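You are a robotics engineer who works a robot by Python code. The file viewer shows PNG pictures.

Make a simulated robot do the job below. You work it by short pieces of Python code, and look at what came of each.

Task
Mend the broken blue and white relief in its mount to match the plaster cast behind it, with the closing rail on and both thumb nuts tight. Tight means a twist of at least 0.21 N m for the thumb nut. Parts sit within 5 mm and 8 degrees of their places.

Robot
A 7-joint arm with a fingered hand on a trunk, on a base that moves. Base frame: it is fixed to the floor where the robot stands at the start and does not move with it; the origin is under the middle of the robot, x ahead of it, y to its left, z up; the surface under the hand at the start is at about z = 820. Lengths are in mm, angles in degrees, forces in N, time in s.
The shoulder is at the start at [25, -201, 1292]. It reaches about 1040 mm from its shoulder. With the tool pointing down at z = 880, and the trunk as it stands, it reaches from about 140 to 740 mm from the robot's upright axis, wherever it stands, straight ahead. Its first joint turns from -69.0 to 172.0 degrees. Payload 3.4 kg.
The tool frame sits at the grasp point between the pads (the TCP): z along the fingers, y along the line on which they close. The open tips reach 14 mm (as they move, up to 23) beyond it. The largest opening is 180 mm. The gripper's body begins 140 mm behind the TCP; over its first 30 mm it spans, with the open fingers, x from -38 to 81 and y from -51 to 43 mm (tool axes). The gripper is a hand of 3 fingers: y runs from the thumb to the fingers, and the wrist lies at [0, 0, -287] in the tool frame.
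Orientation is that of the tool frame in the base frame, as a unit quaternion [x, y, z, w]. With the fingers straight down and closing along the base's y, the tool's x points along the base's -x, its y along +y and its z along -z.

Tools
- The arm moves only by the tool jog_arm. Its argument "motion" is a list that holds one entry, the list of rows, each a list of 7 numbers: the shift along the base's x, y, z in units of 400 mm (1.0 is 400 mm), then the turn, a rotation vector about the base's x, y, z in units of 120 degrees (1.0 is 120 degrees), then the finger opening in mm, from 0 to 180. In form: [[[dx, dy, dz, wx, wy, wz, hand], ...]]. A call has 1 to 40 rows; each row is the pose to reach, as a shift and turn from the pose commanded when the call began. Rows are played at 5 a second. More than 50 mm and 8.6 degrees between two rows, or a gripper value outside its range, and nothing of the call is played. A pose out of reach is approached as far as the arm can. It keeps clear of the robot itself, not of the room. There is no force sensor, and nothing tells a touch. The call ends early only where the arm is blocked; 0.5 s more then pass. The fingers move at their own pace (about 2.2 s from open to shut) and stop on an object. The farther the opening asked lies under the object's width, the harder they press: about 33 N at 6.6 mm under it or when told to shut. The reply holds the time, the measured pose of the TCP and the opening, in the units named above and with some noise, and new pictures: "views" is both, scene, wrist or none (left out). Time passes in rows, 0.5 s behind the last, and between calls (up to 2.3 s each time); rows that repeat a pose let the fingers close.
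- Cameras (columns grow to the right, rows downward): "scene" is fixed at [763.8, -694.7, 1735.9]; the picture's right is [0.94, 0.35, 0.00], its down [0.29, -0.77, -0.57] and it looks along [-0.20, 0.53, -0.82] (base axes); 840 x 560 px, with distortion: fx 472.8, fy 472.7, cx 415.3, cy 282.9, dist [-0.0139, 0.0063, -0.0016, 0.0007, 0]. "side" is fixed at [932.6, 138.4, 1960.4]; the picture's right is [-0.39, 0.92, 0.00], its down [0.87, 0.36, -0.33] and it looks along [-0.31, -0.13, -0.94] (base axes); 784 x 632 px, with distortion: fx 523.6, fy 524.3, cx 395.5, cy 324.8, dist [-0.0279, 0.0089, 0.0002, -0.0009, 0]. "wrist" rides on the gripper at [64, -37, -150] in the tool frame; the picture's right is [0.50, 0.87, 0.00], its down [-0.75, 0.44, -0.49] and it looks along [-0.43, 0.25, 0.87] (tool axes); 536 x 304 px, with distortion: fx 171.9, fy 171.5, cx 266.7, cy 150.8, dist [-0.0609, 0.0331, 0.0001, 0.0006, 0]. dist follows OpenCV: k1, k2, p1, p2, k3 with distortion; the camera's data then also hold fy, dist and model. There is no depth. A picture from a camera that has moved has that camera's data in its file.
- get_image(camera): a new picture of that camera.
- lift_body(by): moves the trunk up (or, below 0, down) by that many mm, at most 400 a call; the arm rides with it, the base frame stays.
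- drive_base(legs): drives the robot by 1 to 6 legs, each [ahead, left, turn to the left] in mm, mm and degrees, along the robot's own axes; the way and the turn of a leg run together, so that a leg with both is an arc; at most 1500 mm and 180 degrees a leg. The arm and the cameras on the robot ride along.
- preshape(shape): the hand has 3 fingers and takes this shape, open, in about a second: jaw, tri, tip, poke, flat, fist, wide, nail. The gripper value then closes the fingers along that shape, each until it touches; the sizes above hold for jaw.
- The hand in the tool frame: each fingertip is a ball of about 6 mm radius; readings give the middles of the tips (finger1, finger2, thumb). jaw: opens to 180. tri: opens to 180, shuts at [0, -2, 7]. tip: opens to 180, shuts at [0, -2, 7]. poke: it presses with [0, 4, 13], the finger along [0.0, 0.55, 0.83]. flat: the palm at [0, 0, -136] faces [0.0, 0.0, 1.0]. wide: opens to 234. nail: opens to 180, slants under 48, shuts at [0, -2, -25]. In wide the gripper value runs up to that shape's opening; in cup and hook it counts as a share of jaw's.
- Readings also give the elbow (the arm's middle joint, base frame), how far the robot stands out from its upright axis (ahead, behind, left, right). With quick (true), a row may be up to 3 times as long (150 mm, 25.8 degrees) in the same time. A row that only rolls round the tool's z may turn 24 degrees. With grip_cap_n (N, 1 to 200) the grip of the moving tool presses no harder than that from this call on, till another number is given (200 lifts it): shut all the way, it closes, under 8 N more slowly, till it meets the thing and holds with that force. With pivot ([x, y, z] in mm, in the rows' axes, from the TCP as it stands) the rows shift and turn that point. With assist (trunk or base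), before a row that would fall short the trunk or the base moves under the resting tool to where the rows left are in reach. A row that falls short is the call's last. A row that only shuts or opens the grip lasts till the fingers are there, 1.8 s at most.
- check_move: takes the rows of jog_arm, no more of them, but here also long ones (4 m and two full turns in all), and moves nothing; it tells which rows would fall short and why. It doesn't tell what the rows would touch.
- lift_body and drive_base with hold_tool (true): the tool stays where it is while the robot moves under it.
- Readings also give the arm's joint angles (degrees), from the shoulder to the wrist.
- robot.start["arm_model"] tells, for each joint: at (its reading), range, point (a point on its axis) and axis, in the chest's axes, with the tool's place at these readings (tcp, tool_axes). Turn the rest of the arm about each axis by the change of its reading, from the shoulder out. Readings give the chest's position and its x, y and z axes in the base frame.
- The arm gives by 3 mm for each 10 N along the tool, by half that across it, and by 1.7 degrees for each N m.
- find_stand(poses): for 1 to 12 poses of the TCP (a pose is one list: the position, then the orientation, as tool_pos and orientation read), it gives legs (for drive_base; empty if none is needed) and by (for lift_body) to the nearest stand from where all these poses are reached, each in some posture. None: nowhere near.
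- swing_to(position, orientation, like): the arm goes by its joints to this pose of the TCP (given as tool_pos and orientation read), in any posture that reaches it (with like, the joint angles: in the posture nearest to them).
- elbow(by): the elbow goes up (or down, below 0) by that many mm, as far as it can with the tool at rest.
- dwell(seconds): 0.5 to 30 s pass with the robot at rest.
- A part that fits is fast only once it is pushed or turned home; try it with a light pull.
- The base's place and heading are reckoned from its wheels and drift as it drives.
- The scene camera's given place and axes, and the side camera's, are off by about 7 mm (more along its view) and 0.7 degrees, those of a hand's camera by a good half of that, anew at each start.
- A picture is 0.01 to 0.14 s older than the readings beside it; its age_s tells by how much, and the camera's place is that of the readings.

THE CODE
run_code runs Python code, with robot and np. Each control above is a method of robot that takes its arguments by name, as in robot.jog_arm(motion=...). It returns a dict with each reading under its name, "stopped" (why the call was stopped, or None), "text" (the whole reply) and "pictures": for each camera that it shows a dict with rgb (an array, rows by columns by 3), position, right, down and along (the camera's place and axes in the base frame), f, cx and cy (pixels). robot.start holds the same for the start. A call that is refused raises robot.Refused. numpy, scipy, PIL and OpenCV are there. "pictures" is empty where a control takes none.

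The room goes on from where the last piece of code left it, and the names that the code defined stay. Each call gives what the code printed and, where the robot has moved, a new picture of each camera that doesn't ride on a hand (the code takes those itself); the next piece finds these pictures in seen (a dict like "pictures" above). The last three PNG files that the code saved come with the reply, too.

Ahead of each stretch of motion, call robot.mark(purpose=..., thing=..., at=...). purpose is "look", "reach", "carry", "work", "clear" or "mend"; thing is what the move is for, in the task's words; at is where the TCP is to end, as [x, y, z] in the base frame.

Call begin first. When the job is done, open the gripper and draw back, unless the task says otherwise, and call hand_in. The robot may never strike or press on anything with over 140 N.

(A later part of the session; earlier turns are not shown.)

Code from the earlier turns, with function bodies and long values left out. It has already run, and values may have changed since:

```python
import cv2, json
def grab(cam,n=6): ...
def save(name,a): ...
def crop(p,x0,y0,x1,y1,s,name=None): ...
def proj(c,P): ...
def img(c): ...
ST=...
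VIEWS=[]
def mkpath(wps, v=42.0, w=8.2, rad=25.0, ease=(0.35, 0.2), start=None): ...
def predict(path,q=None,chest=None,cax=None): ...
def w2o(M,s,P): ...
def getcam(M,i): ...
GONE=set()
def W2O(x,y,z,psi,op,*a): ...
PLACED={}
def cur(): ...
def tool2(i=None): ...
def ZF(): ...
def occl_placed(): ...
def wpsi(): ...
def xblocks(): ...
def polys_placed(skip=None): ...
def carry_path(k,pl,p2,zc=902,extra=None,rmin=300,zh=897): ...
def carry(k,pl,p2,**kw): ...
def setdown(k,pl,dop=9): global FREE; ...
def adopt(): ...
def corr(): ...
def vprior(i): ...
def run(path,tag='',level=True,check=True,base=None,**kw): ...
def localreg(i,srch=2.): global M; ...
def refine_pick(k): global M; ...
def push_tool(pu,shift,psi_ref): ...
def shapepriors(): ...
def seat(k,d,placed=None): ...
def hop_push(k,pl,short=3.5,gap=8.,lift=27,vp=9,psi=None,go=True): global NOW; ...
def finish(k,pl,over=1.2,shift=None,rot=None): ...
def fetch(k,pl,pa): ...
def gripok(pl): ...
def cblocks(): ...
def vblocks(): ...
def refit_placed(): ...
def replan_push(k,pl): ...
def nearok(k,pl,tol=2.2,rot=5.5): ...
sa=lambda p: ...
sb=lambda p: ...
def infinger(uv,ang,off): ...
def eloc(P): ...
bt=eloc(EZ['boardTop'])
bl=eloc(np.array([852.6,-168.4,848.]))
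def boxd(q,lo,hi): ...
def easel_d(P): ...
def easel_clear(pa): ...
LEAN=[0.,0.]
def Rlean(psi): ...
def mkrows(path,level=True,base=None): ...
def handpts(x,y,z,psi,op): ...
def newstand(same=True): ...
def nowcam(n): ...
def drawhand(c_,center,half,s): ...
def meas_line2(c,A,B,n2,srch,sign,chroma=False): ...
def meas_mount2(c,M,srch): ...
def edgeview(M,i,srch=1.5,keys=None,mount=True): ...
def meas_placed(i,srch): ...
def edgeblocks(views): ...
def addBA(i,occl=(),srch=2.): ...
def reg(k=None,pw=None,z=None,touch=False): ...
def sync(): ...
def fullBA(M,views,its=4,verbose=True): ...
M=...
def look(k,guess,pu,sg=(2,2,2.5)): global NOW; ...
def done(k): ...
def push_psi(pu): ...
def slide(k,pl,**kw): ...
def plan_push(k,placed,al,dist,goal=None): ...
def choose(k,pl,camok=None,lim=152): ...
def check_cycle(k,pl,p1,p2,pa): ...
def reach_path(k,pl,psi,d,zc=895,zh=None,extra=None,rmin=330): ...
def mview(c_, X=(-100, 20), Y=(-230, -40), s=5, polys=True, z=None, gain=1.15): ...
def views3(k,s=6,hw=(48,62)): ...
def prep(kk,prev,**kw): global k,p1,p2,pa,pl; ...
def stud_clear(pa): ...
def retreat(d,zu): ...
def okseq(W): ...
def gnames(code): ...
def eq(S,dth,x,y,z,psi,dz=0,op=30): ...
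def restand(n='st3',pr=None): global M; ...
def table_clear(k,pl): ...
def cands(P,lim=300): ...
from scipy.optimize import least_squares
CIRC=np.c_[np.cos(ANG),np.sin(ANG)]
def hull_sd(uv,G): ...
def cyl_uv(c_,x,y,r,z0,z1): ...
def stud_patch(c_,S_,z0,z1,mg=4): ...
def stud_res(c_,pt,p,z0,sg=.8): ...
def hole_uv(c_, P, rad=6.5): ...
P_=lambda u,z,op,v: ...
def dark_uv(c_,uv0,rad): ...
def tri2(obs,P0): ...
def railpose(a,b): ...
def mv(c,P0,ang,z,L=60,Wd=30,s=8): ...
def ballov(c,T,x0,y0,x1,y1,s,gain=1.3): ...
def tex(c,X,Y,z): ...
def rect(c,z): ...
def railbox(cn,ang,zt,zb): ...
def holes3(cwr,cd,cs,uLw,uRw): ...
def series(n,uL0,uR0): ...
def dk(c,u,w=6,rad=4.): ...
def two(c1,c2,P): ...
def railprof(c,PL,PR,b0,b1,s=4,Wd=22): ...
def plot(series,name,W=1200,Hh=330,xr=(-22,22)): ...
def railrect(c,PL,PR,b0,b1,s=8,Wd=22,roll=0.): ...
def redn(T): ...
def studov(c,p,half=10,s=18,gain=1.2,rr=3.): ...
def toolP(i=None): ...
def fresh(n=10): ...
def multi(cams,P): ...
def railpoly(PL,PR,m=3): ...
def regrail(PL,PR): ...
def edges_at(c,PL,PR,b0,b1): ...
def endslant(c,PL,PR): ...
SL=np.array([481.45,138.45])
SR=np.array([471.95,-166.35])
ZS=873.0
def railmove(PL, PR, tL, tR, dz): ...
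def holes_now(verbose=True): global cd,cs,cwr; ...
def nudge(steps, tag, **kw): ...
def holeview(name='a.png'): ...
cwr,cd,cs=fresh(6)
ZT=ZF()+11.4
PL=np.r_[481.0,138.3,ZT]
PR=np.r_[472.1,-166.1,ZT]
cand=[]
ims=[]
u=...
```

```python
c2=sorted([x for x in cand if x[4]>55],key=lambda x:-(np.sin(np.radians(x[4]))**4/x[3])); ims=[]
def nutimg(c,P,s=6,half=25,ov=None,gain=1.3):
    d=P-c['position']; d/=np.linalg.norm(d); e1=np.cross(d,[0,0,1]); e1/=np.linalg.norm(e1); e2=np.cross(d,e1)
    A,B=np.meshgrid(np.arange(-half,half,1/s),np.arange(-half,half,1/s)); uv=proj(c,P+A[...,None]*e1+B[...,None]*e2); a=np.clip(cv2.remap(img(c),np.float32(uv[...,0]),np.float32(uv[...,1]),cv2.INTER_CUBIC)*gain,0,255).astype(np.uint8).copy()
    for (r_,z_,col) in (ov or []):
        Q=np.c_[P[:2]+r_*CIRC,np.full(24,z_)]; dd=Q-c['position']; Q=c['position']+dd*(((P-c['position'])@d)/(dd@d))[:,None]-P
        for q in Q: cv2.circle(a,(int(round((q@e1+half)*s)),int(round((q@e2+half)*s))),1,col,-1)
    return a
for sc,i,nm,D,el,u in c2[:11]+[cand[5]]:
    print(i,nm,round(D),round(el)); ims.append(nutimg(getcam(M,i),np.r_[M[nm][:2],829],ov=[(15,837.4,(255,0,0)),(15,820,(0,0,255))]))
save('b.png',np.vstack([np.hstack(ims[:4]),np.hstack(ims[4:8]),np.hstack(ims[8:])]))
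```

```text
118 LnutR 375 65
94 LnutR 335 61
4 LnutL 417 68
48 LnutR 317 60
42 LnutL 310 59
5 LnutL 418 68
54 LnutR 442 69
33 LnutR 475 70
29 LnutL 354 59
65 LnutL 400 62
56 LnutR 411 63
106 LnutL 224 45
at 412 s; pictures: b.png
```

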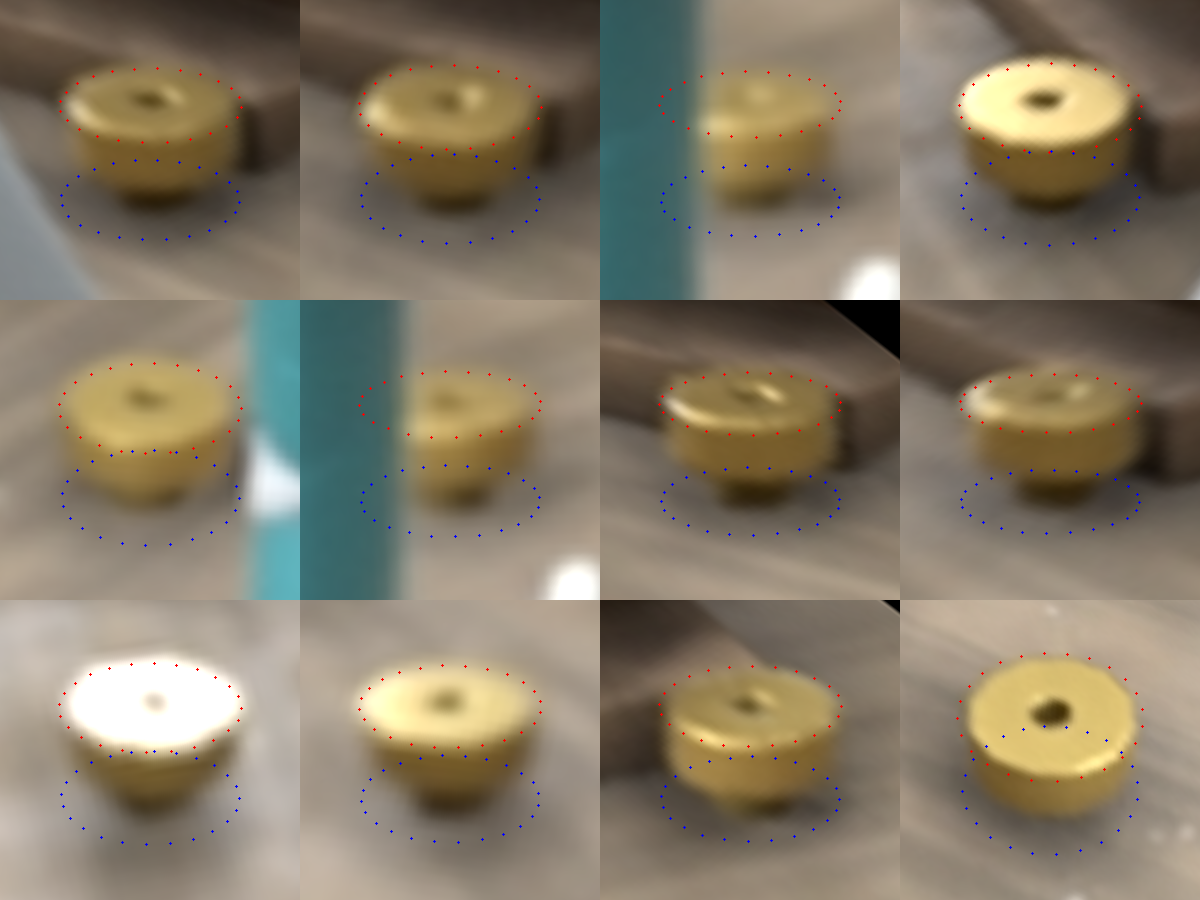

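```python
LEAN[:]=[0,0]
for nm,P in (('nutL',(703.7,240.6,839)),('studL',(481.3,138.4,890)),('nutR',(805.8,-157.4,839)),('studR',(472,-166.2,890))):
    pa=mkpath([W2O(P[0],P[1],905,60,40),W2O(*P,60,40)]); Q=predict(pa); print(nm,Q[-1].round(1),'f',(Q[-1][6]+60).round(1))
# bead positions near the studs, from top views at bead height
def topv(c,P,z,half=70,s=6):
    X,Y=np.meshgrid(P[0]+np.arange(-half,half,1/s),P[1]+np.arange(-half,half,1/s),indexing='ij'); uv=proj(c,np.stack([X,Y,np.full(X.shape,z)],-1)); a=np.clip(cv2.remap(img(c),np.float32(uv[...,0]),np.float32(uv[...,1]),cv2.INTER_CUBIC)*1.2,0,255).astype(np.uint8).copy()
    for r_ in (14.5,30,40,50): cv2.circle(a,(half*s,half*s),int(r_*s),(255,0,0),1)
    return a
best=[]
for P in (SL+[25,-33],SR+[27,33]):
    sc=[]
    for i in range(100,len(VIEWS)):
        c=getcam(M,i); d=np.r_[P,864]-c['position']
        if d@c['along']<50: continue
        u=proj(c,np.r_[P,864])
        if 15<u[0]<520 and 15<u[1]<289 and VIEWS[i]['mask'][int(u[1]),int(u[0])]==0: sc.append((np.linalg.norm(d),i))
    best.append([i for _,i in sorted(sc)[:2]]); print(sorted(sc)[:5])
save('a.png',np.vstack([np.hstack([topv(getcam(M,i),S_,865,s=3) for i in b]+[topv(cd,S_,865,s=3)]) for S_,b in zip((SL,SR),best)]))
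```

```text
nutL [  66.8   35.1 -104.6   89.8   69.   -63.1  -62.8    0.1] f -2.8
studL [  59.6   55.1 -111.3  135.3   43.1  -73.3  -34.1    0.1] f 25.9
nutR [  67.9   65.4 -109.    77.1   89.1  -50.  -111.4    0.1] f -51.4
studR [  58.2  101.1 -123.8  135.7   36.1  -45.4  -69.     0.1] f -9.0
[(np.float64(210.36466252456253), 121), (np.float64(210.95570575145473), 122), (np.float64(248.87630636391964), 115), (np.float64(249.34832375416235), 114), (np.float64(249.68209934093417), 143)]
[(np.float64(153.4691504238302), 108), (np.float64(156.33231791082562), 109), (np.float64(156.5596265773122), 110), (np.float64(165.85082401958212), 114), (np.float64(169.83339127660804), 120)]
at 412 s; pictures: a.png
```

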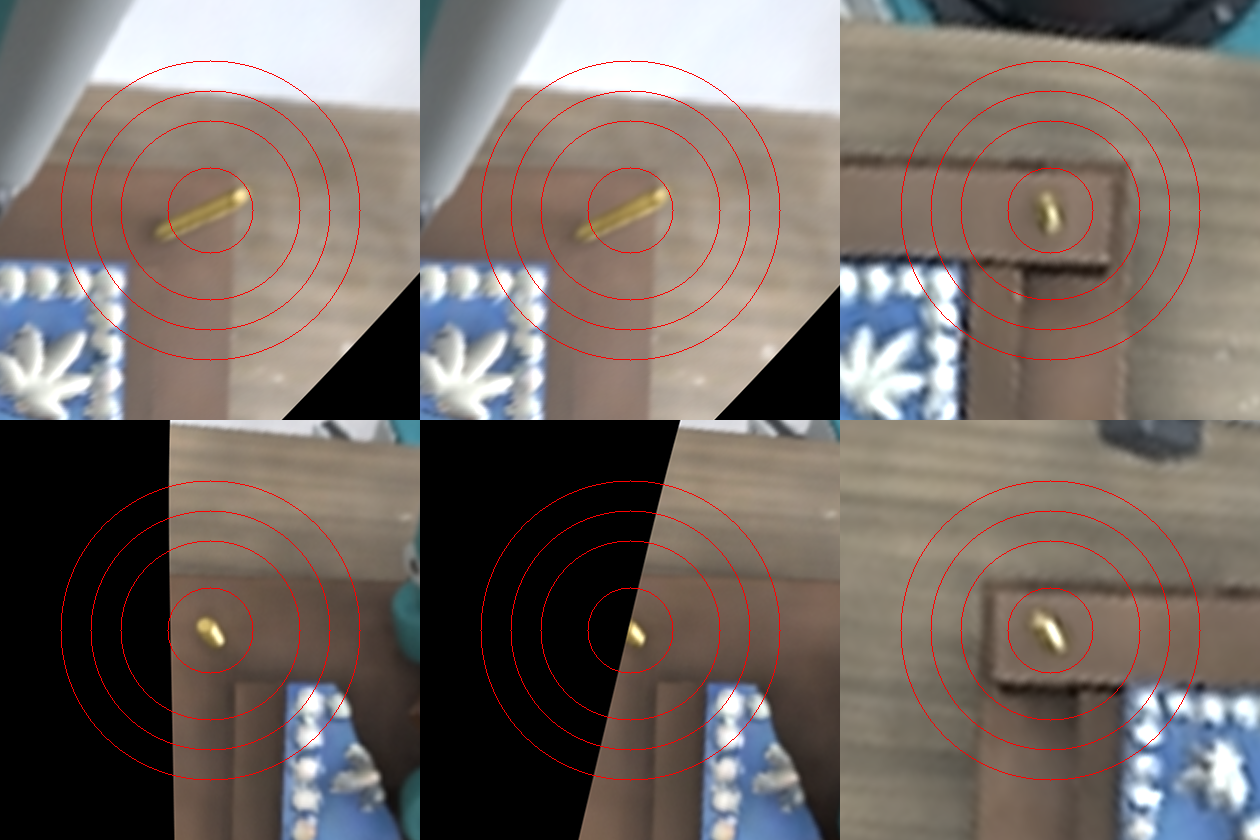

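```python
NL=np.array([703.7,240.6]); NR=np.array([805.8,-157.4]); ZN=837.5
robot.mark(purpose='reach',thing='thumb nut (left)',at=[float(x) for x in w2o(M,3,[*NL,839.3])])
pa=mkpath([W2O(670,205,906,150,48),W2O(*NL,862,158,48,26)],rad=40,ease=(.35,.15))
print(len(pa),pa.round(0)[:,:4].tolist(),easel_clear(pa).min())
v=run(pa,'over nutL')
cwr,cd,cs=fresh(6)
save('a.png',crop(cwr,130,20,400,260,4))
```

```text
Traceback (most recent call last):
  File "code201", line 4, in <module>
    print(len(pa),pa.round(0)[:,:4].tolist(),easel_clear(pa).min())
                                             ~~~~~~~~~~~^^^^
  File "code53", line 25, in easel_clear
    p=a+(b-a)*t; w=o2w(M,s,p[:3]); P,Rr=handpts(*w,p[3]+M['st%d'%s][2],p[4]); c=min(c,(easel_d(P)-Rr).min())
                                                                                       ~~~~~~~^^^
  File "code53", line 10, in easel_d
    return np.min([boxd(q,[0,0,0],[185,290,13.5]),boxd(b,[-12,-1,-10],[SL,291,0]),boxd(b,[0,18,0],[172,272,27]),boxd(b,[-11,-1,0],[1,291,29]),boxd(q,[prop[0]-14,prop[1]-3,0],[prop[0]+14,260,170])],0)
                                                  ~~~~^^^^^^^^^^^^^^^^^^^^^^^^^^^
  File "code53", line 7, in boxd
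    def boxd(q,lo,hi): return np.linalg.norm(np.maximum(np.maximum(np.array(lo)-q,q-np.array(hi)),0),axis=-1)
                                                                                    ~~~~~~~~^^^^
ValueError: setting an array element with a sequence. The requested array has an inhomogeneous shape after 1 dimensions. The detected shape was (3,) + inhomogeneous part.
at 412 s; pictures: none, as the robot has not moved
```

```python
import linecache
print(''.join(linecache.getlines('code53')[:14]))
# which global names used by my functions did I overwrite in this stretch?
import types
mine={'SL','SR','NL','NR','ZN','ZT','ZS','HL','HR','PL','PR','H','G','F','A','U','X','Y','W','Q','T','Ts','mv','two','multi','plot','dk','series','fresh','nudge','xs','g','a','b','d','u','v','o','r','c','p','f','e','q','i','w','t','z','best','cand','c2','rows','ims','mid','tg','da','dz','L0','R0','La','Ra','Lw','Ld','Rs','Rd','rp','pp','m0','eL','eR','a0','a1','Tt','tp','rad','lat','top','bot','poly','col','out','tex','rect','pr','uu','ps','sc','D','el','P','nm','pt','uv','tag','cs','cd','redn','topv'}
for k,fn in list(globals().items()):
    if isinstance(fn,types.FunctionType) and fn.__code__.co_filename.startswith('code') and int(fn.__code__.co_filename[4:])<168:
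        import dis
        def gl(co):
            s={ins.argval for ins in dis.get_instructions(co) if ins.opname=='LOAD_GLOBAL'}
            for c_ in co.co_consts:
                if isinstance(c_,types.CodeType): s|=gl(c_)
            return s
        hit=gl(fn.__code__)&mine
        if hit: print(k,fn.__code__.co_filename,hit)
```

```text
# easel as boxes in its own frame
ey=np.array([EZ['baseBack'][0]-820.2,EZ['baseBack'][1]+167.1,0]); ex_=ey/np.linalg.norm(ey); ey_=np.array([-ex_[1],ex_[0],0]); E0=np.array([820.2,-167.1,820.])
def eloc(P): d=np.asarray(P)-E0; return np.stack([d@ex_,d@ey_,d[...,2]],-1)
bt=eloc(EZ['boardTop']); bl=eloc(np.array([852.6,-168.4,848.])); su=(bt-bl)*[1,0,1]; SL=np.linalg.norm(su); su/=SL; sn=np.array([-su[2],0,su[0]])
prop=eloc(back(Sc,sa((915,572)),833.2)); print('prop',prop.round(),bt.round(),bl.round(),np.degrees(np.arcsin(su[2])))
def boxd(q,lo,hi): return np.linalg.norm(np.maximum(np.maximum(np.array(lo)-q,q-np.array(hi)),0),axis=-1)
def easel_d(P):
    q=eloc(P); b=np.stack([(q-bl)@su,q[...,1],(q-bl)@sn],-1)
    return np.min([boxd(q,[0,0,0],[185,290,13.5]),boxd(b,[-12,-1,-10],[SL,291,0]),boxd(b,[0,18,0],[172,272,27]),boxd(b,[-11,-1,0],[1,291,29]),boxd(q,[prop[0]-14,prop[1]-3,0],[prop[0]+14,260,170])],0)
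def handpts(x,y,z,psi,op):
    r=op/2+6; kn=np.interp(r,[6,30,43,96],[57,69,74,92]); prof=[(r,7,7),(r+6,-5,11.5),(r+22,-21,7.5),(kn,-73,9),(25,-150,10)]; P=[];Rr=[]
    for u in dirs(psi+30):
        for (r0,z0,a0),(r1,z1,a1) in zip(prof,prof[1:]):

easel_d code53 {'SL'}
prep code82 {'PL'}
at 412 s; pictures: none, as the robot has not moved
```

```python
STL=np.array([481.2,138.45]); STR=np.array([472.1,-166.2]); SL=np.linalg.norm((bt-bl)*[1,0,1]); print(SL)
robot.mark(purpose='reach',thing='thumb nut (left)',at=[float(x) for x in w2o(M,3,[*NL,839.3])])
pa=mkpath([W2O(670,205,906,150,48),W2O(*NL,862,158,48,26)],rad=40,ease=(.35,.15))
print(len(pa),pa.round(0)[:,:4].tolist(),easel_clear(pa).min())
v=run(pa,'over nutL')
cwr,cd,cs=fresh(6)
save('a.png',crop(cwr,130,20,400,260,4))
```

```text
196.07126102208304
13 [[481.0, -0.0, 900.0, 91.0], [498.0, 19.0, 901.0, 96.0], [524.0, 47.0, 902.0, 104.0], [550.0, 75.0, 902.0, 112.0], [575.0, 103.0, 903.0, 120.0], [601.0, 131.0, 904.0, 128.0], [627.0, 159.0, 905.0, 136.0], [653.0, 187.0, 905.0, 144.0], [675.0, 212.0, 898.0, 150.0], [690.0, 227.0, 883.0, 154.0], [698.0, 236.0, 872.0, 156.0], [704.0, 242.0, 865.0, 157.0], [706.0, 244.0, 862.0, 158.0]] 99
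[145 over nutL] t=415.0 rows 13 [706.2 244.7 861.8] psi 157.7 err [ 0.4  0.7 -0.2] -0.2 tilt [-0.4  0.3] w 48.2 q [75, 35, -113, 93, 74, -60, -158]
at 415 s; pictures: scene, side, a.png
```

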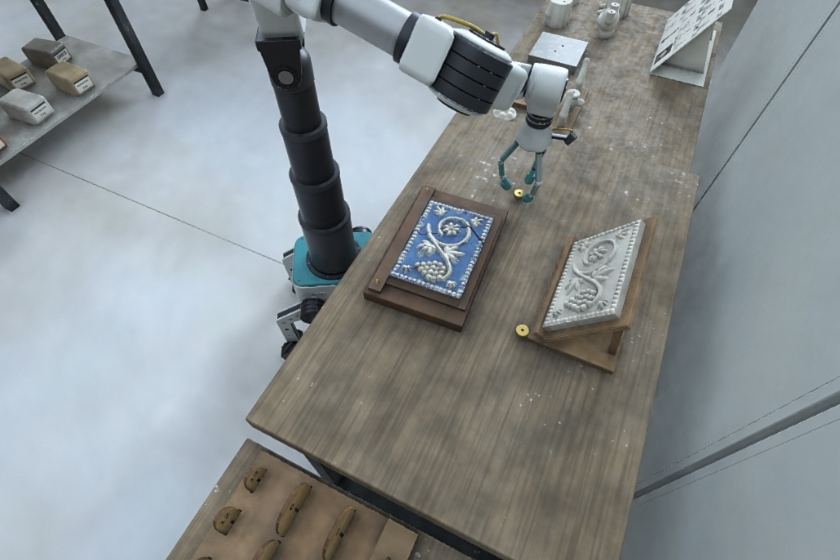

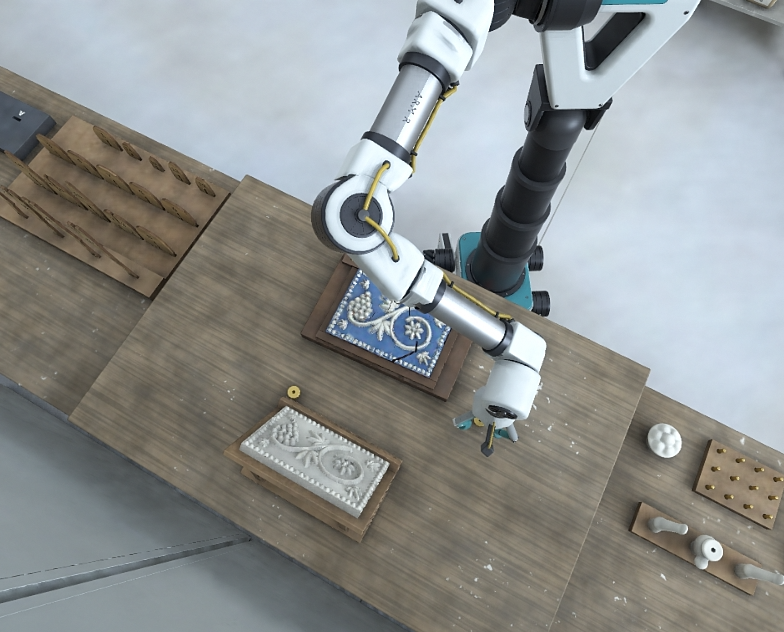

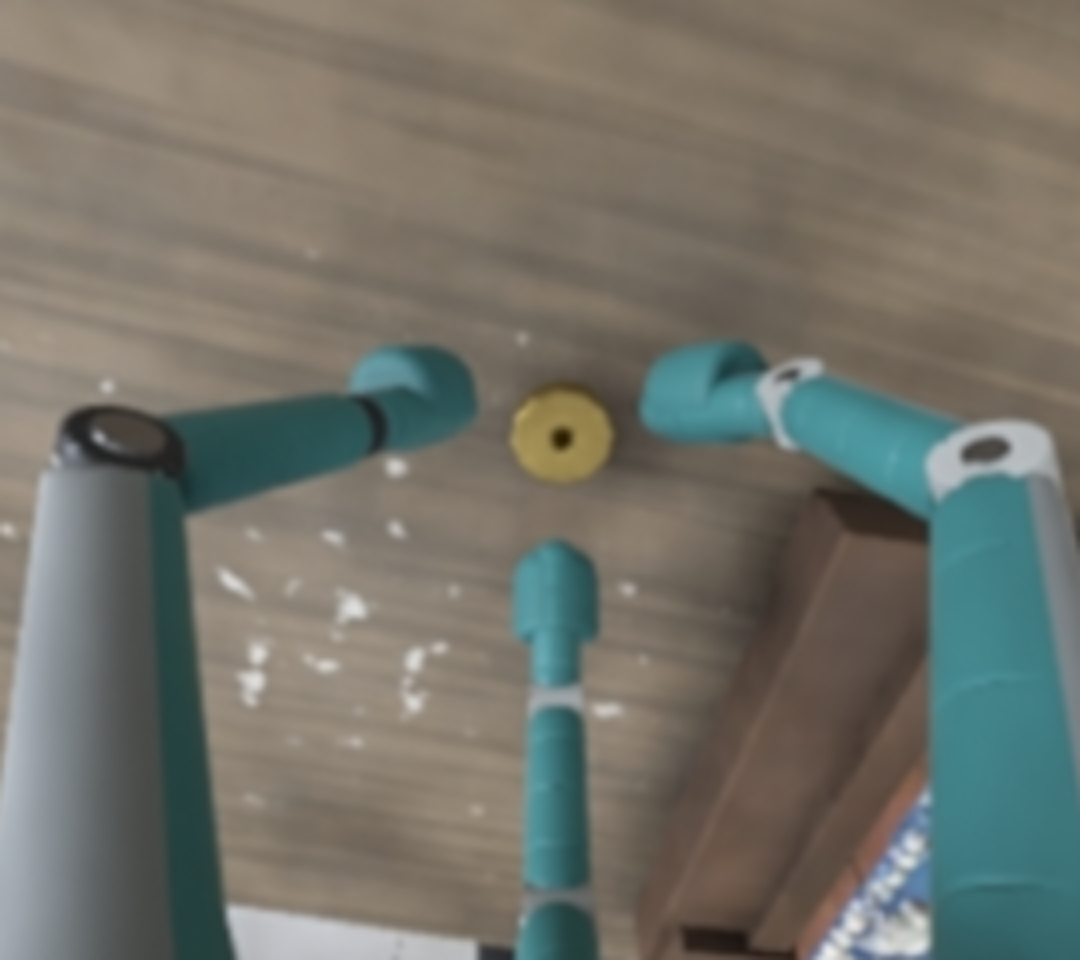

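```python
def yel(I): return (I[...,1]-I[...,2]+.5*(I[...,0]-I[...,1]))/(I.mean(-1)+10)
def nut_outline(c,P,rr=(10,19),skip=None):
    # radial edge of the yellow blob, in the plane of the nut's top
    Y_=yel(img(c)); I=img(c); th=np.radians(np.arange(0,360,3.)); R_=np.arange(rr[0],rr[1]+.01,.1)
    uv=proj(c,np.stack([P[0]+R_[None]*np.cos(th)[:,None],P[1]+R_[None]*np.sin(th)[:,None],np.full((len(th),len(R_)),P[2])],-1))
    T=cv2.remap(I,np.float32(uv[...,0]),np.float32(uv[...,1]),cv2.INTER_CUBIC); g=T[...,0]+T[...,1]-1.2*T[...,2]*0; g=T[...,0]
    dg=-np.gradient(cv2.GaussianBlur(g,(0,0),sigmaX=3,sigmaY=.5),axis=1); j=dg.argmax(1); e=[]
    for k in range(len(th)):
        w=np.clip(dg[k]-.5*dg[k,j[k]],0,None)*(np.abs(np.arange(len(R_))-j[k])<18); e.append((w*R_).sum()/max(w.sum(),1e-9))
    teal=(T[...,1]-T[...,0]).max(1)>3
    return th,np.array(e),dg.max(1),teal
def nutfit(c,P,n=3,show=False):
    P=np.array(P,float)
    for it in range(n):
        th,e,s,teal=nut_outline(c,P); ok=~teal&(s>.3)
        A=np.c_[np.ones(len(th)),np.cos(th),np.sin(th),np.cos(12*th),np.sin(12*th)]
        f=least_squares(lambda x:(A@x-e)[ok],[14.3,0,0,0,0],loss='soft_l1',f_scale=.2); P[:2]+=f.x[1:3]
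    ph=np.degrees(np.arctan2(f.x[4],f.x[3]))/12%30
    return P,f.x[0],ph,np.hypot(*f.x[3:]),np.std(f.fun),ok.sum()
cwr['avg']=grab('wrist',12)['avg']
P0=hole_uv(cwr,[*NL,ZN],5.5)[1]; print(P0,nutfit(cwr,P0),tool2())
for i in (134,135,136): c=getcam(M,i); P_=hole_uv(c,[*NR,ZN],5.5)[1]; print(i,P_,nutfit(c,P_))
print(tri2([(getcam(M,i),hole_uv(getcam(M,i),[*NR,ZN],5.5)[0]) for i in (127,130,135,136)],[*NR,ZN]))
print(tri2([(getcam(M,i),proj(getcam(M,i),nutfit(getcam(M,i),[*NR,ZN])[0])) for i in (127,130,135,136)],[*NR,ZN]))
save('a.png',np.hstack([topv(cwr,P0,ZN,22,12),topv(getcam(M,135),NR,ZN,22,12)]))
```

```text
[703.92149218 240.28580393 837.5       ] (array([704.13675747, 240.46300512, 837.5       ]), np.float64(13.541824054013796), np.float64(13.282471497662527), np.float64(0.14603140271718515), np.float64(0.2648463899791471), np.int64(120)) (array([704.00611784, 241.0967203 , 157.8027595 ]), np.float64(861.8538279831321))
134 [ 805.16206181 -157.40678278  837.5       ] (array([ 805.23653669, -157.33739843,  837.5       ]), np.float64(13.779623978632776), np.float64(5.661294484261558), np.float64(0.16305056965695228), np.float64(0.1307631315610341), np.int64(120))
135 [ 805.2103463  -157.43114819  837.5       ] (array([ 805.2583555 , -157.42119438,  837.5       ]), np.float64(13.739792348428276), np.float64(5.456754616621487), np.float64(0.15624588925061522), np.float64(0.11783256994970692), np.int64(120))
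136 [ 805.04901267 -157.95989325  837.5       ] (array([ 805.07902065, -157.92326056,  837.5       ]), np.float64(13.867379812260763), np.float64(5.973203909548386), np.float64(0.15213429862009362), np.float64(0.11001271198386585), np.int64(120))
(array([ 805.29063876, -157.57723117,  836.7023795 ]), array([ 0.16, -0.19, -0.44,  0.06,  0.17, -0.18, -0.37,  0.31]))
(array([ 805.33864131, -157.57084663,  836.57726817]), array([ 0.11, -0.14, -0.3 ,  0.05,  0.2 , -0.17, -0.34,  0.27]))
at 415 s; pictures: a.png
```

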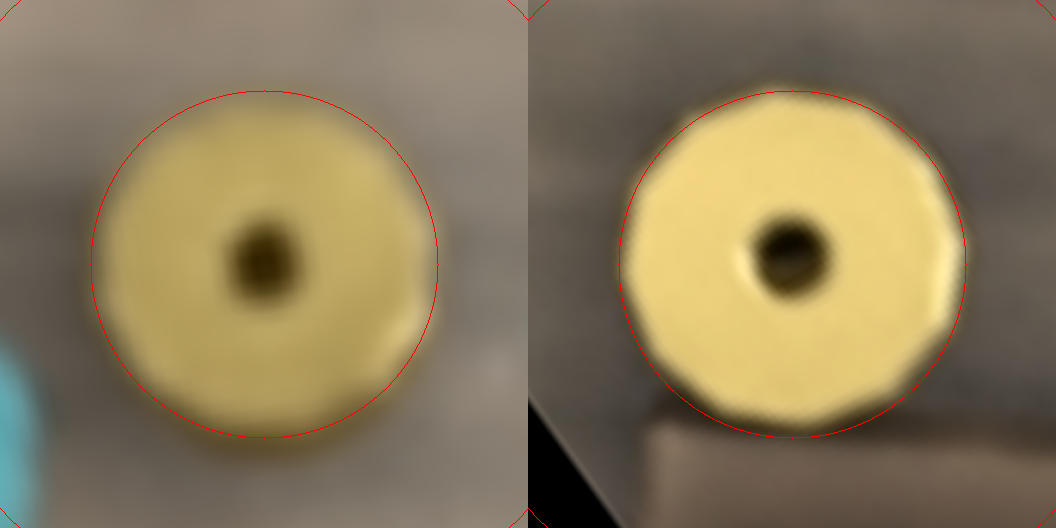

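```python
ZN=836.8; Pn=nutfit(cwr,[*P0[:2],ZN])[0]; print(Pn)
pa=mkpath([W2O(*Pn[:2],848,148.3,44,12),W2O(*Pn[:2],838.5,148.3,42,7)],ease=(.5,.15))
pa=np.vstack([pa,W2O(*Pn[:2],838.5,148.3,33),W2O(*Pn[:2],838.5,148.3,14)]); print(pa.round(1))
v=run(pa,'nutL gripped',grip_cap_n=10); GONE.add('nutL') if isinstance(GONE,set) else GONE.append('nutL')
print(ST['tips'],np.hypot(*ST['tips'][:,:2].T))
cwr,cd,cs=fresh(8); P1=hole_uv(cwr,Pn,5.5)[1]; print(P1,nutfit(cwr,P1),tool2())
save('a.png',crop(cwr,200,80,340,200,8))
```

```text
[703.84865482 240.40996009 836.8       ]
[[706.1 244.2 856.1 153.7  46.3]
 [706.  243.9 847.5 148.9  44. ]
 [706.  243.8 842.4 148.2  42.8]
 [706.  243.8 839.5 148.2  42.2]
 [706.  243.8 838.5 148.2  42. ]
 [706.  243.8 838.5 148.2  33. ]
 [706.  243.8 838.5 148.2  14. ]]
[146 nutL gripped] t=417.4 rows 7 [706.7 244.  839.6] psi 148.5 err [0.8 0.2 1.1] 0.3 tilt [-0.1 -0.1] w 29.9 q [72, 34, -112, 90, 72, -59, -149]  
[[ 15.2   7.4   6.1]
 [-14.3   8.    5.7]
 [  0.5 -18.1   5.8]] [16.90562037 16.38566447 18.10690476]
[703.60990782 240.82612825 836.8       ] (array([703.51722605, 240.84478196, 836.8       ]), np.float64(13.939616682711709), np.float64(12.689799732815894), np.float64(0.11705467523331303), np.float64(0.15352762064707426), np.int64(54)) (array([704.16499916, 240.47842117, 148.59624073]), np.float64(838.9569445716108))
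at 417 s; pictures: scene, side, a.png
```

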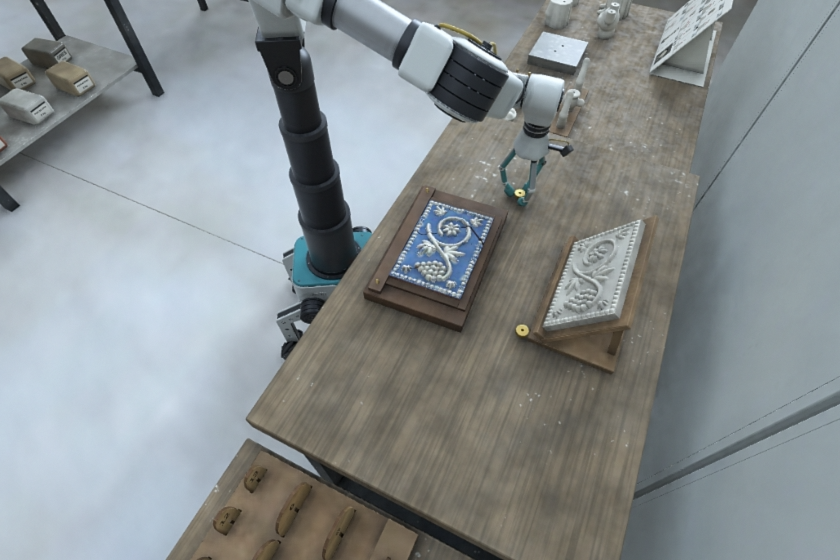

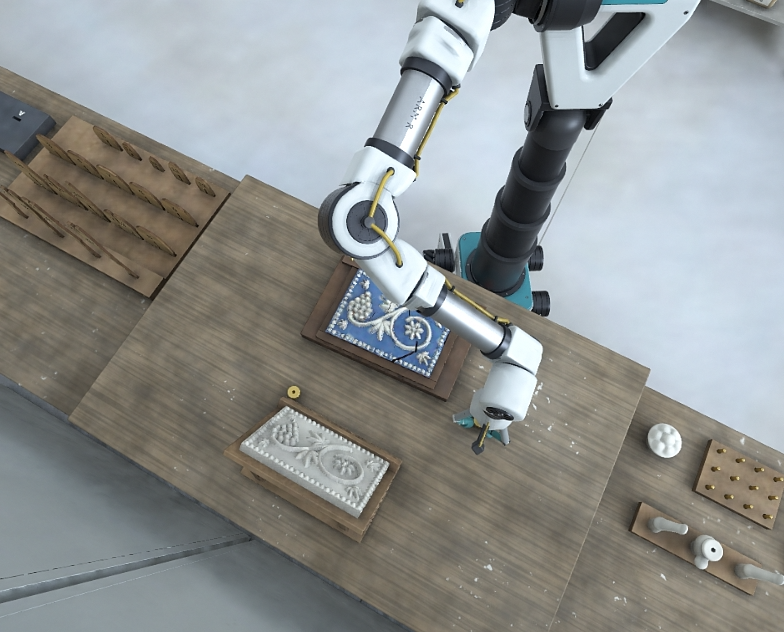

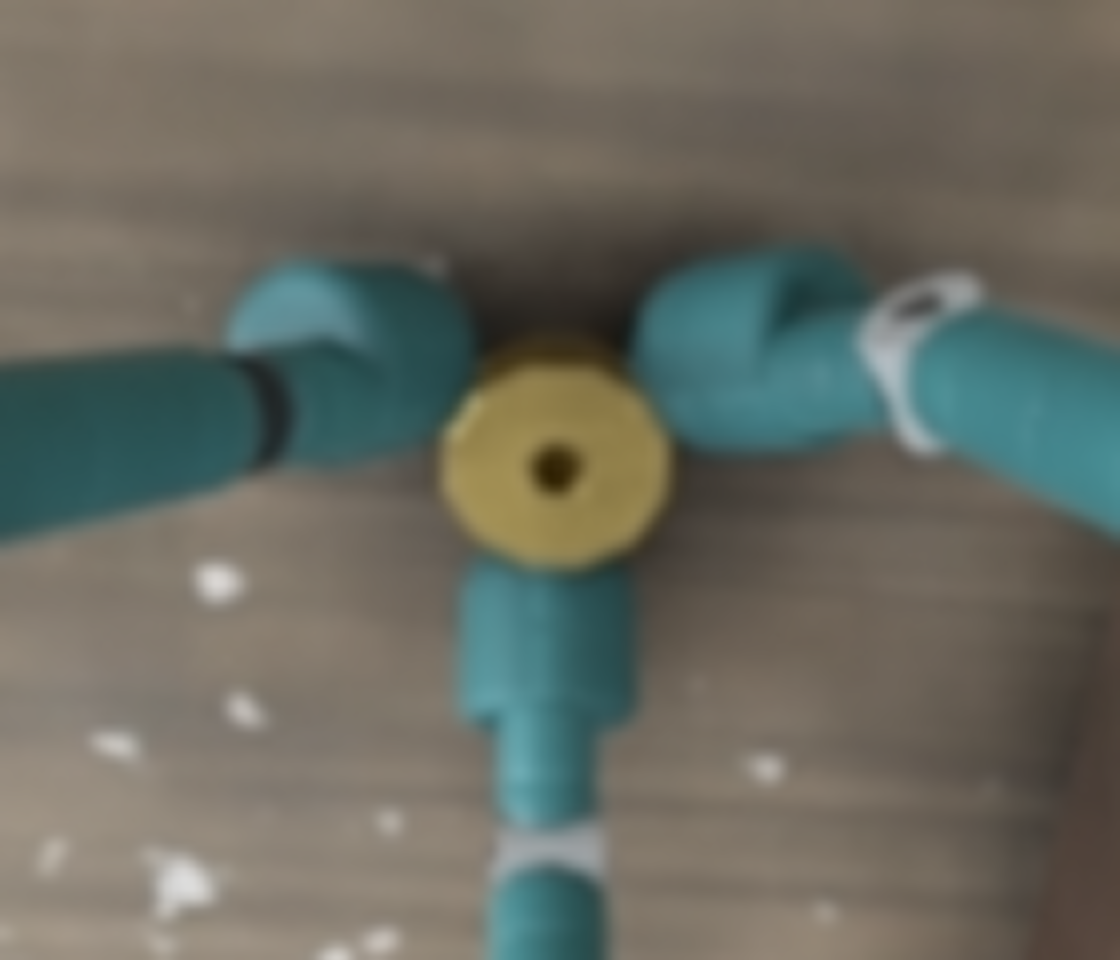

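```python
pp,Rr_=toolP(); NH=(P1-pp)@Rr_; uN0=proj(cwr,P1); print(NH,uN0)
robot.mark(purpose='carry',thing='thumb nut (left)',at=[float(x) for x in w2o(M,3,[*STL,890])])
t0_,z0_=tool2()
pa=mkpath([W2O(*t0_[:2],z0_+12,wpsi(),14,8),W2O(690,234,915,152,14,28),W2O(*STL,927,185,14,36)],rad=35,ease=(.5,.15))
print(len(pa),pa.round(0)[:,:4].tolist())
v=run(pa,'nutL over stud')
cwr,cd,cs=fresh(8); print(ST['tips'],dk(cwr,uN0,5,5))
save('a.png',crop(cwr,170,60,370,220,6))
u=proj(cd,[*STL,890]); save('b.png',crop(cd,int(u[0])-50,int(u[1])-50,int(u[0])+50,int(u[1])+40,8))
```

```text
[-0.65381889 -0.01069472  2.15727675] [269.06353759 138.21248679]
13 [[706.0, 244.0, 843.0, 148.0], [706.0, 244.0, 851.0, 149.0], [702.0, 242.0, 869.0, 149.0], [696.0, 239.0, 894.0, 151.0], [676.0, 230.0, 914.0, 154.0], [646.0, 216.0, 918.0, 159.0], [615.0, 202.0, 919.0, 164.0], [583.0, 188.0, 921.0, 169.0], [552.0, 174.0, 923.0, 174.0], [522.0, 160.0, 925.0, 179.0], [501.0, 150.0, 926.0, 182.0], [488.0, 145.0, 927.0, 184.0], [483.0, 142.0, 927.0, 185.0]]
[147 nutL over stud] t=420.6 rows 13 [482.1 141.  928. ] psi 184.8 err [-1.  -1.4  1. ] -0.1 tilt [0.2 0.4] w 29.7 q [77, 54, -126, 141, 46, -69, -152]  
[[ 14.8   8.8   5.9]
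 [-14.3   8.    5.7]
 [  0.5 -18.1   5.8]] [269.44753596 138.2387521 ]
at 421 s; pictures: scene, side, a.png, b.png
```

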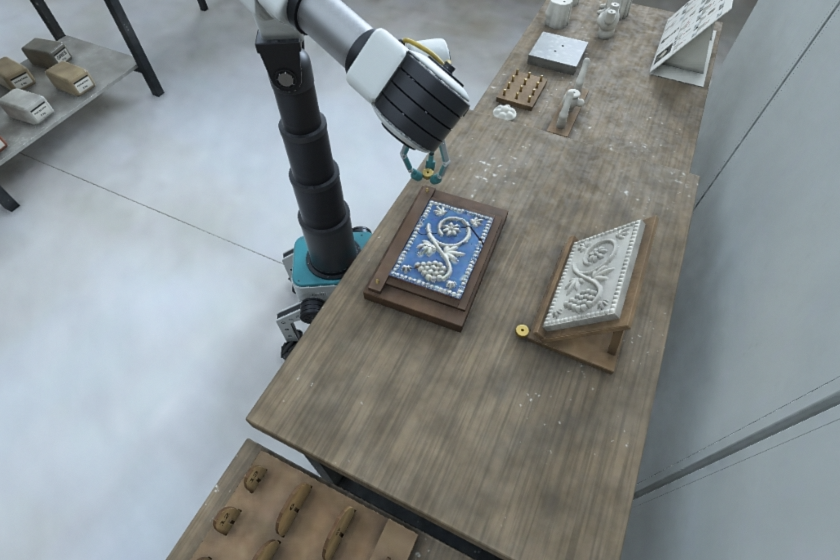

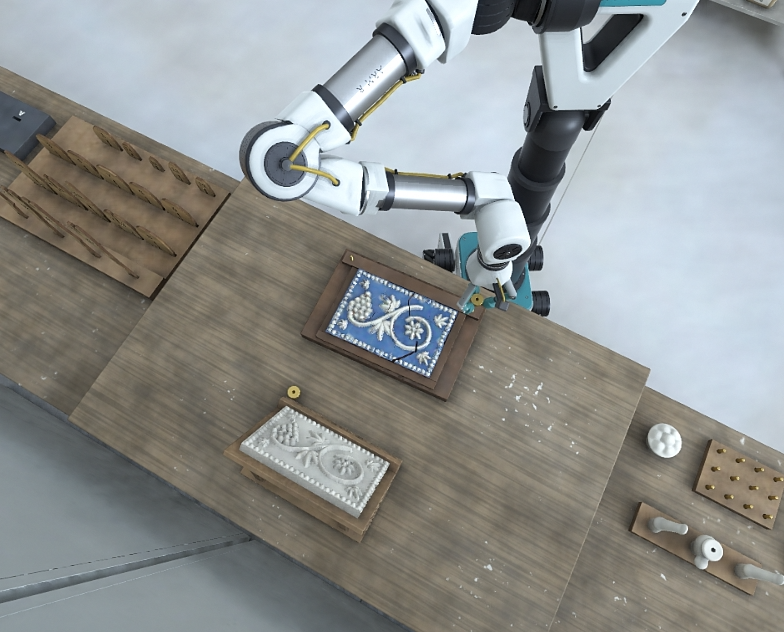

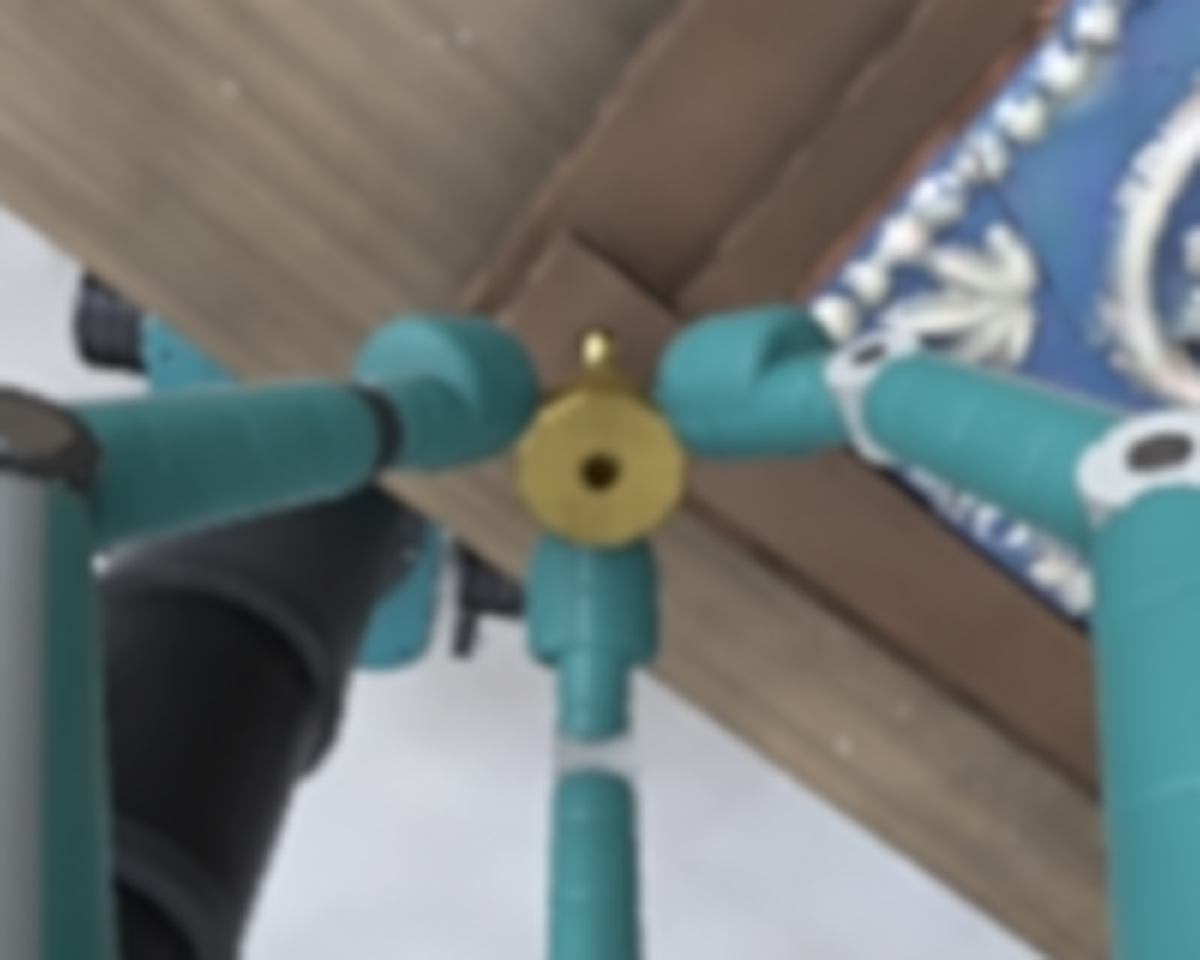

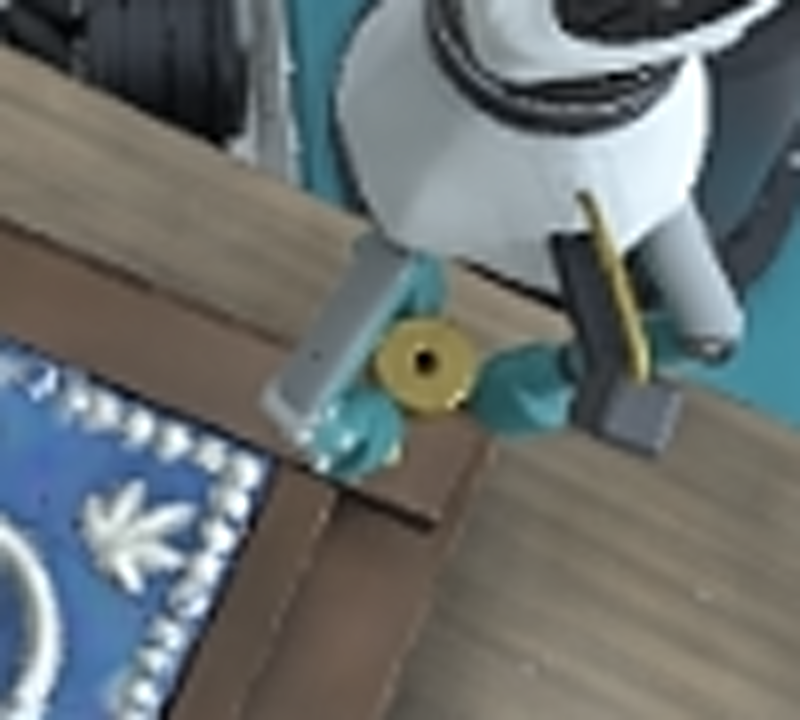

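```python
RPOLY=railpoly(np.r_[481.0,138.3,ZT],np.r_[472.1,-166.1,ZT],2)
def regnut():
    global cwr
    v=VIEWS[cur()]; t0_,z0_=tool2(); v['extra']=(t0_[:2]+17*CIRC[::2],z0_-20,z0_); v['touch']=None; v['placed']=list(PLACED); v['occl']=occl_placed()+[v['extra'],(RPOLY,ZF(),ZT)]; localreg(cur(),2.5)
    c_=getcam(M,cur()); c_['avg']=cwr['avg']; cwr=c_
print(M['v%d'%cur()]); regnut()
pp,Rr_=toolP(); Pe=pp+Rr_@NH; Pw=hole_uv(cwr,Pe,5.5)[1]; Pf=nutfit(cwr,Pw); print(tool2(),Pe,Pw,Pf)
print('side',hole_uv(cd,Pw,5.5)[1],'scene',hole_uv(cs,Pw,5.5)[1])
a=np.clip(crop(cwr,255,105,285,135,28)*1.2,0,255).astype(np.uint8).copy()
for q in (cyl_uv(cwr,*STL,3.,ZT,ZS)-[255,105]+.5)*28-.5: cv2.circle(a,tuple(np.int32(q.round())),2,(255,0,0),-1)
save('a.png',a)
```

```text
[ 0.31462445  0.46467626 -0.31570605  0.          0.          0.        ]
   reg (6, (0, 0), 74) [ 1.15  1.43 -2.33 -0.09  0.16 -0.02]
(array([ 481.38611619,  138.45345662, -175.12390569]), np.float64(925.6376365638815)) [480.73501002 138.42185899 923.47974434] [480.90031527 138.07779971 923.47974434] (array([481.38882613, 138.18179926, 923.47974434]), np.float64(13.591053539403902), np.float64(18.068306970998044), np.float64(0.14859215390847352), np.float64(0.24465793532123603), np.int64(57))
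side [480.61956932 138.26296244 923.47974434] scene [480.66274753 143.29741998 923.47974434]
at 421 s; pictures: a.png
```

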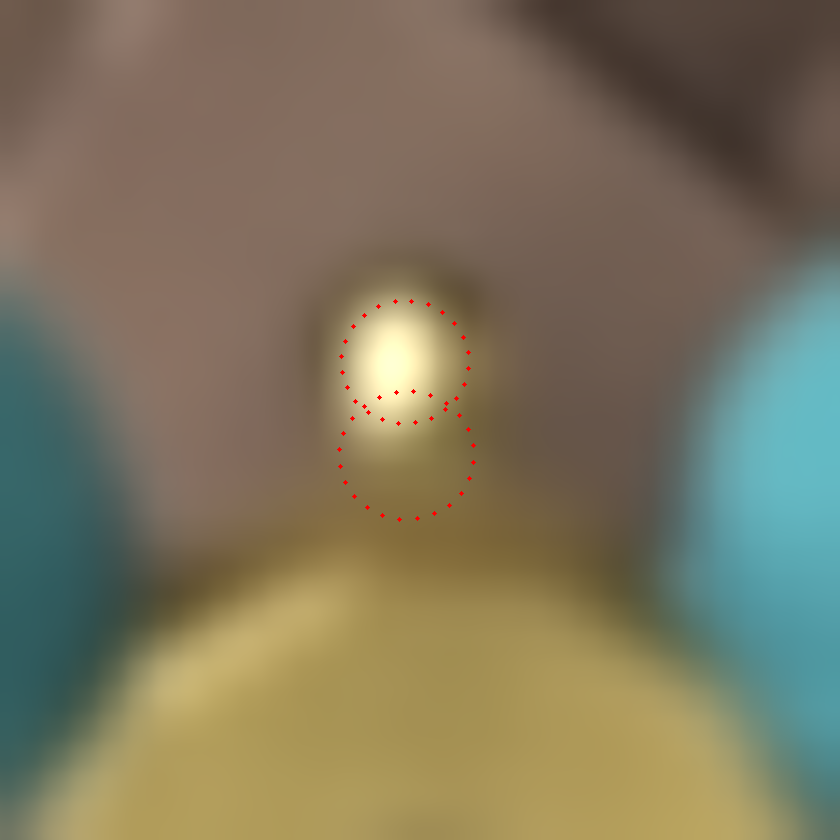

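```python
STL=np.array([481.35,138.55])
d=STL-np.array([481.0,138.25]); dz=891.5-923.6
v=nudge([(d[0]*f,d[1]*f,dz*f,0) for f in (.12,.38,.66,.86,.96,1)],'nutL above')
def nutnow(pic=True):
    global cwr,cd,cs
    cwr,cd,cs=fresh(8); regnut(); pp,Rr_=toolP(); Pe=pp+Rr_@NH; Pw=hole_uv(cwr,Pe,5.5)[1]; Pf=nutfit(cwr,Pw); Pd=hole_uv(cd,Pw,5.5)[1]; Ps=hole_uv(cs,Pw,5.5)[1]
    print('tool',tool2()[0].round(2),round(tool2()[1],2),'hole',Pw.round(2),'px',proj(cwr,Pw).round(2),'outl',Pf[0][:2].round(2),'r %.2f ph %.1f amp %.2f'%Pf[1:4],'side',Pd[:2].round(2),'scene',Ps[:2].round(2),'tips',ST['tips'].tolist())
    if pic: save('a.png',np.hstack([crop(cwr,225,95,315,185,6.5)*1.2,nutimg(cd,Pw-[0,0,8],s=7.31,half=40,gain=1.2)[:585,:585]]))
    return Pw,Pf
Pw,Pf=nutnow()
```

```text
[148 nutL above] t=422.2 rows 6 [483.6 142.4 895.1] psi 184.7 err [-0.  -0.3  1.5] -0.0 tilt [0.2 0.3] w 29.7 q [74, 52, -127, 137, 43, -67, -152]  
   reg (4, (0, 0), 92) [ 0.04 -0.11 -1.75  0.02  0.14  0.09]
tool [ 481.74  138.36 -175.04] 893.3 hole [481.4  137.85 891.14] px [269.64 138.24] outl [481.9  137.92] r 13.83 ph 16.1 amp 0.13 side [481.11 138.27] scene [481.07 143.02] tips [[14.8, 8.8, 5.9], [-14.0, 8.2, 5.5], [0.5, -18.1, 5.8]]
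at 422 s; pictures: scene, side, a.png
```

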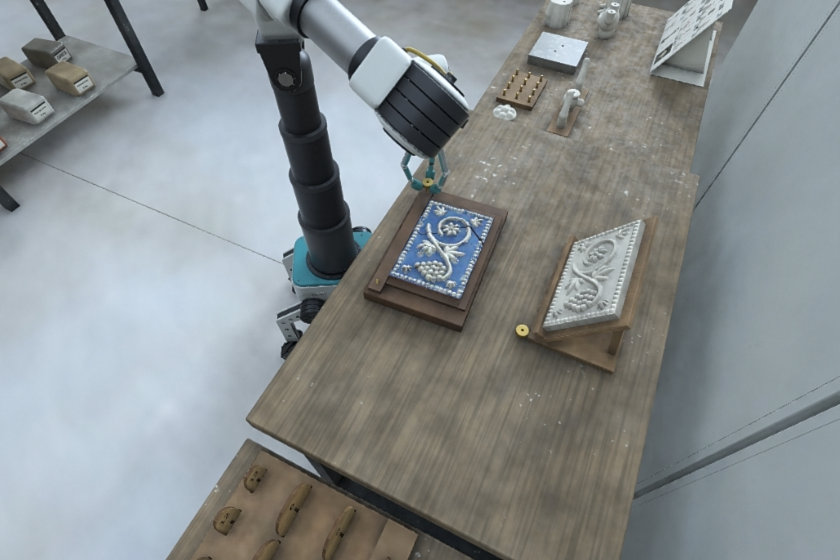

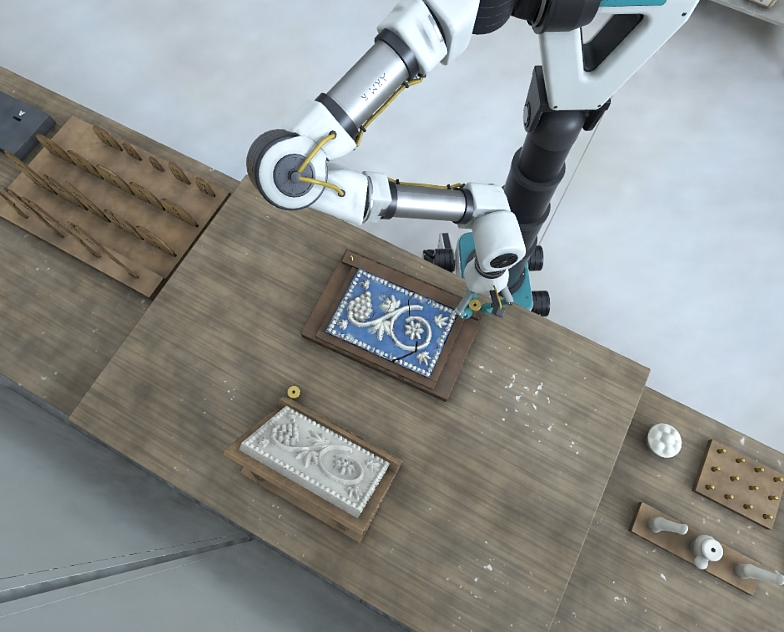

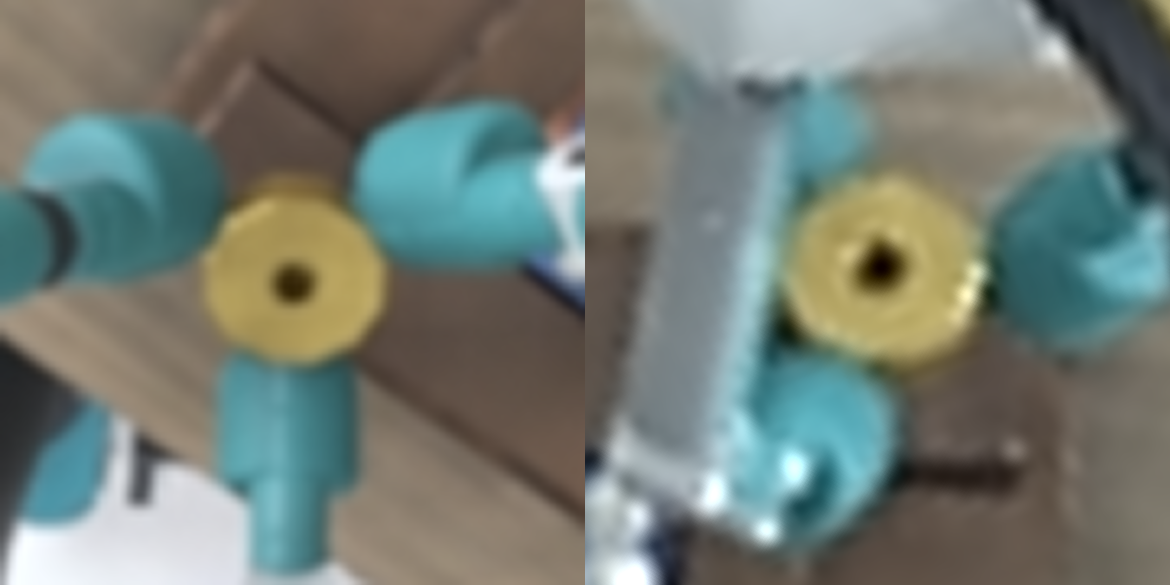

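```python
v=nudge([(-.1,.5,-.6,0),(-.1,.5,-2,0),(-.1,.5,-3.4,0),(-.1,.5,-4,0)],'nutL on')
Pw,Pf=nutnow()
```

```text
[149 nutL on] t=423.7 rows 4 [482.7 144.8 891.9] psi 184.7 err [-0.8  2.   2.6] -0.1 tilt [0.3 0.4] w 29.8 q [73, 52, -127, 136, 43, -67, -152]  
   reg (5, (0, 0), 93) [ 0.41 -1.09 -2.36  0.01  0.17  0.08]
tool [ 481.2   139.75 -175.05] 889.56 hole [480.47 139.38 887.4 ] px [269.29 138.46] outl [480.83 139.24] r 13.84 ph 18.3 amp 0.14 side [479.91 139.96] scene [479.84 145.2 ] tips [[15.8, 7.7, 5.6], [-15.4, 7.7, 5.8], [0.5, -18.1, 5.8]]
at 424 s; pictures: scene, side, a.png
```

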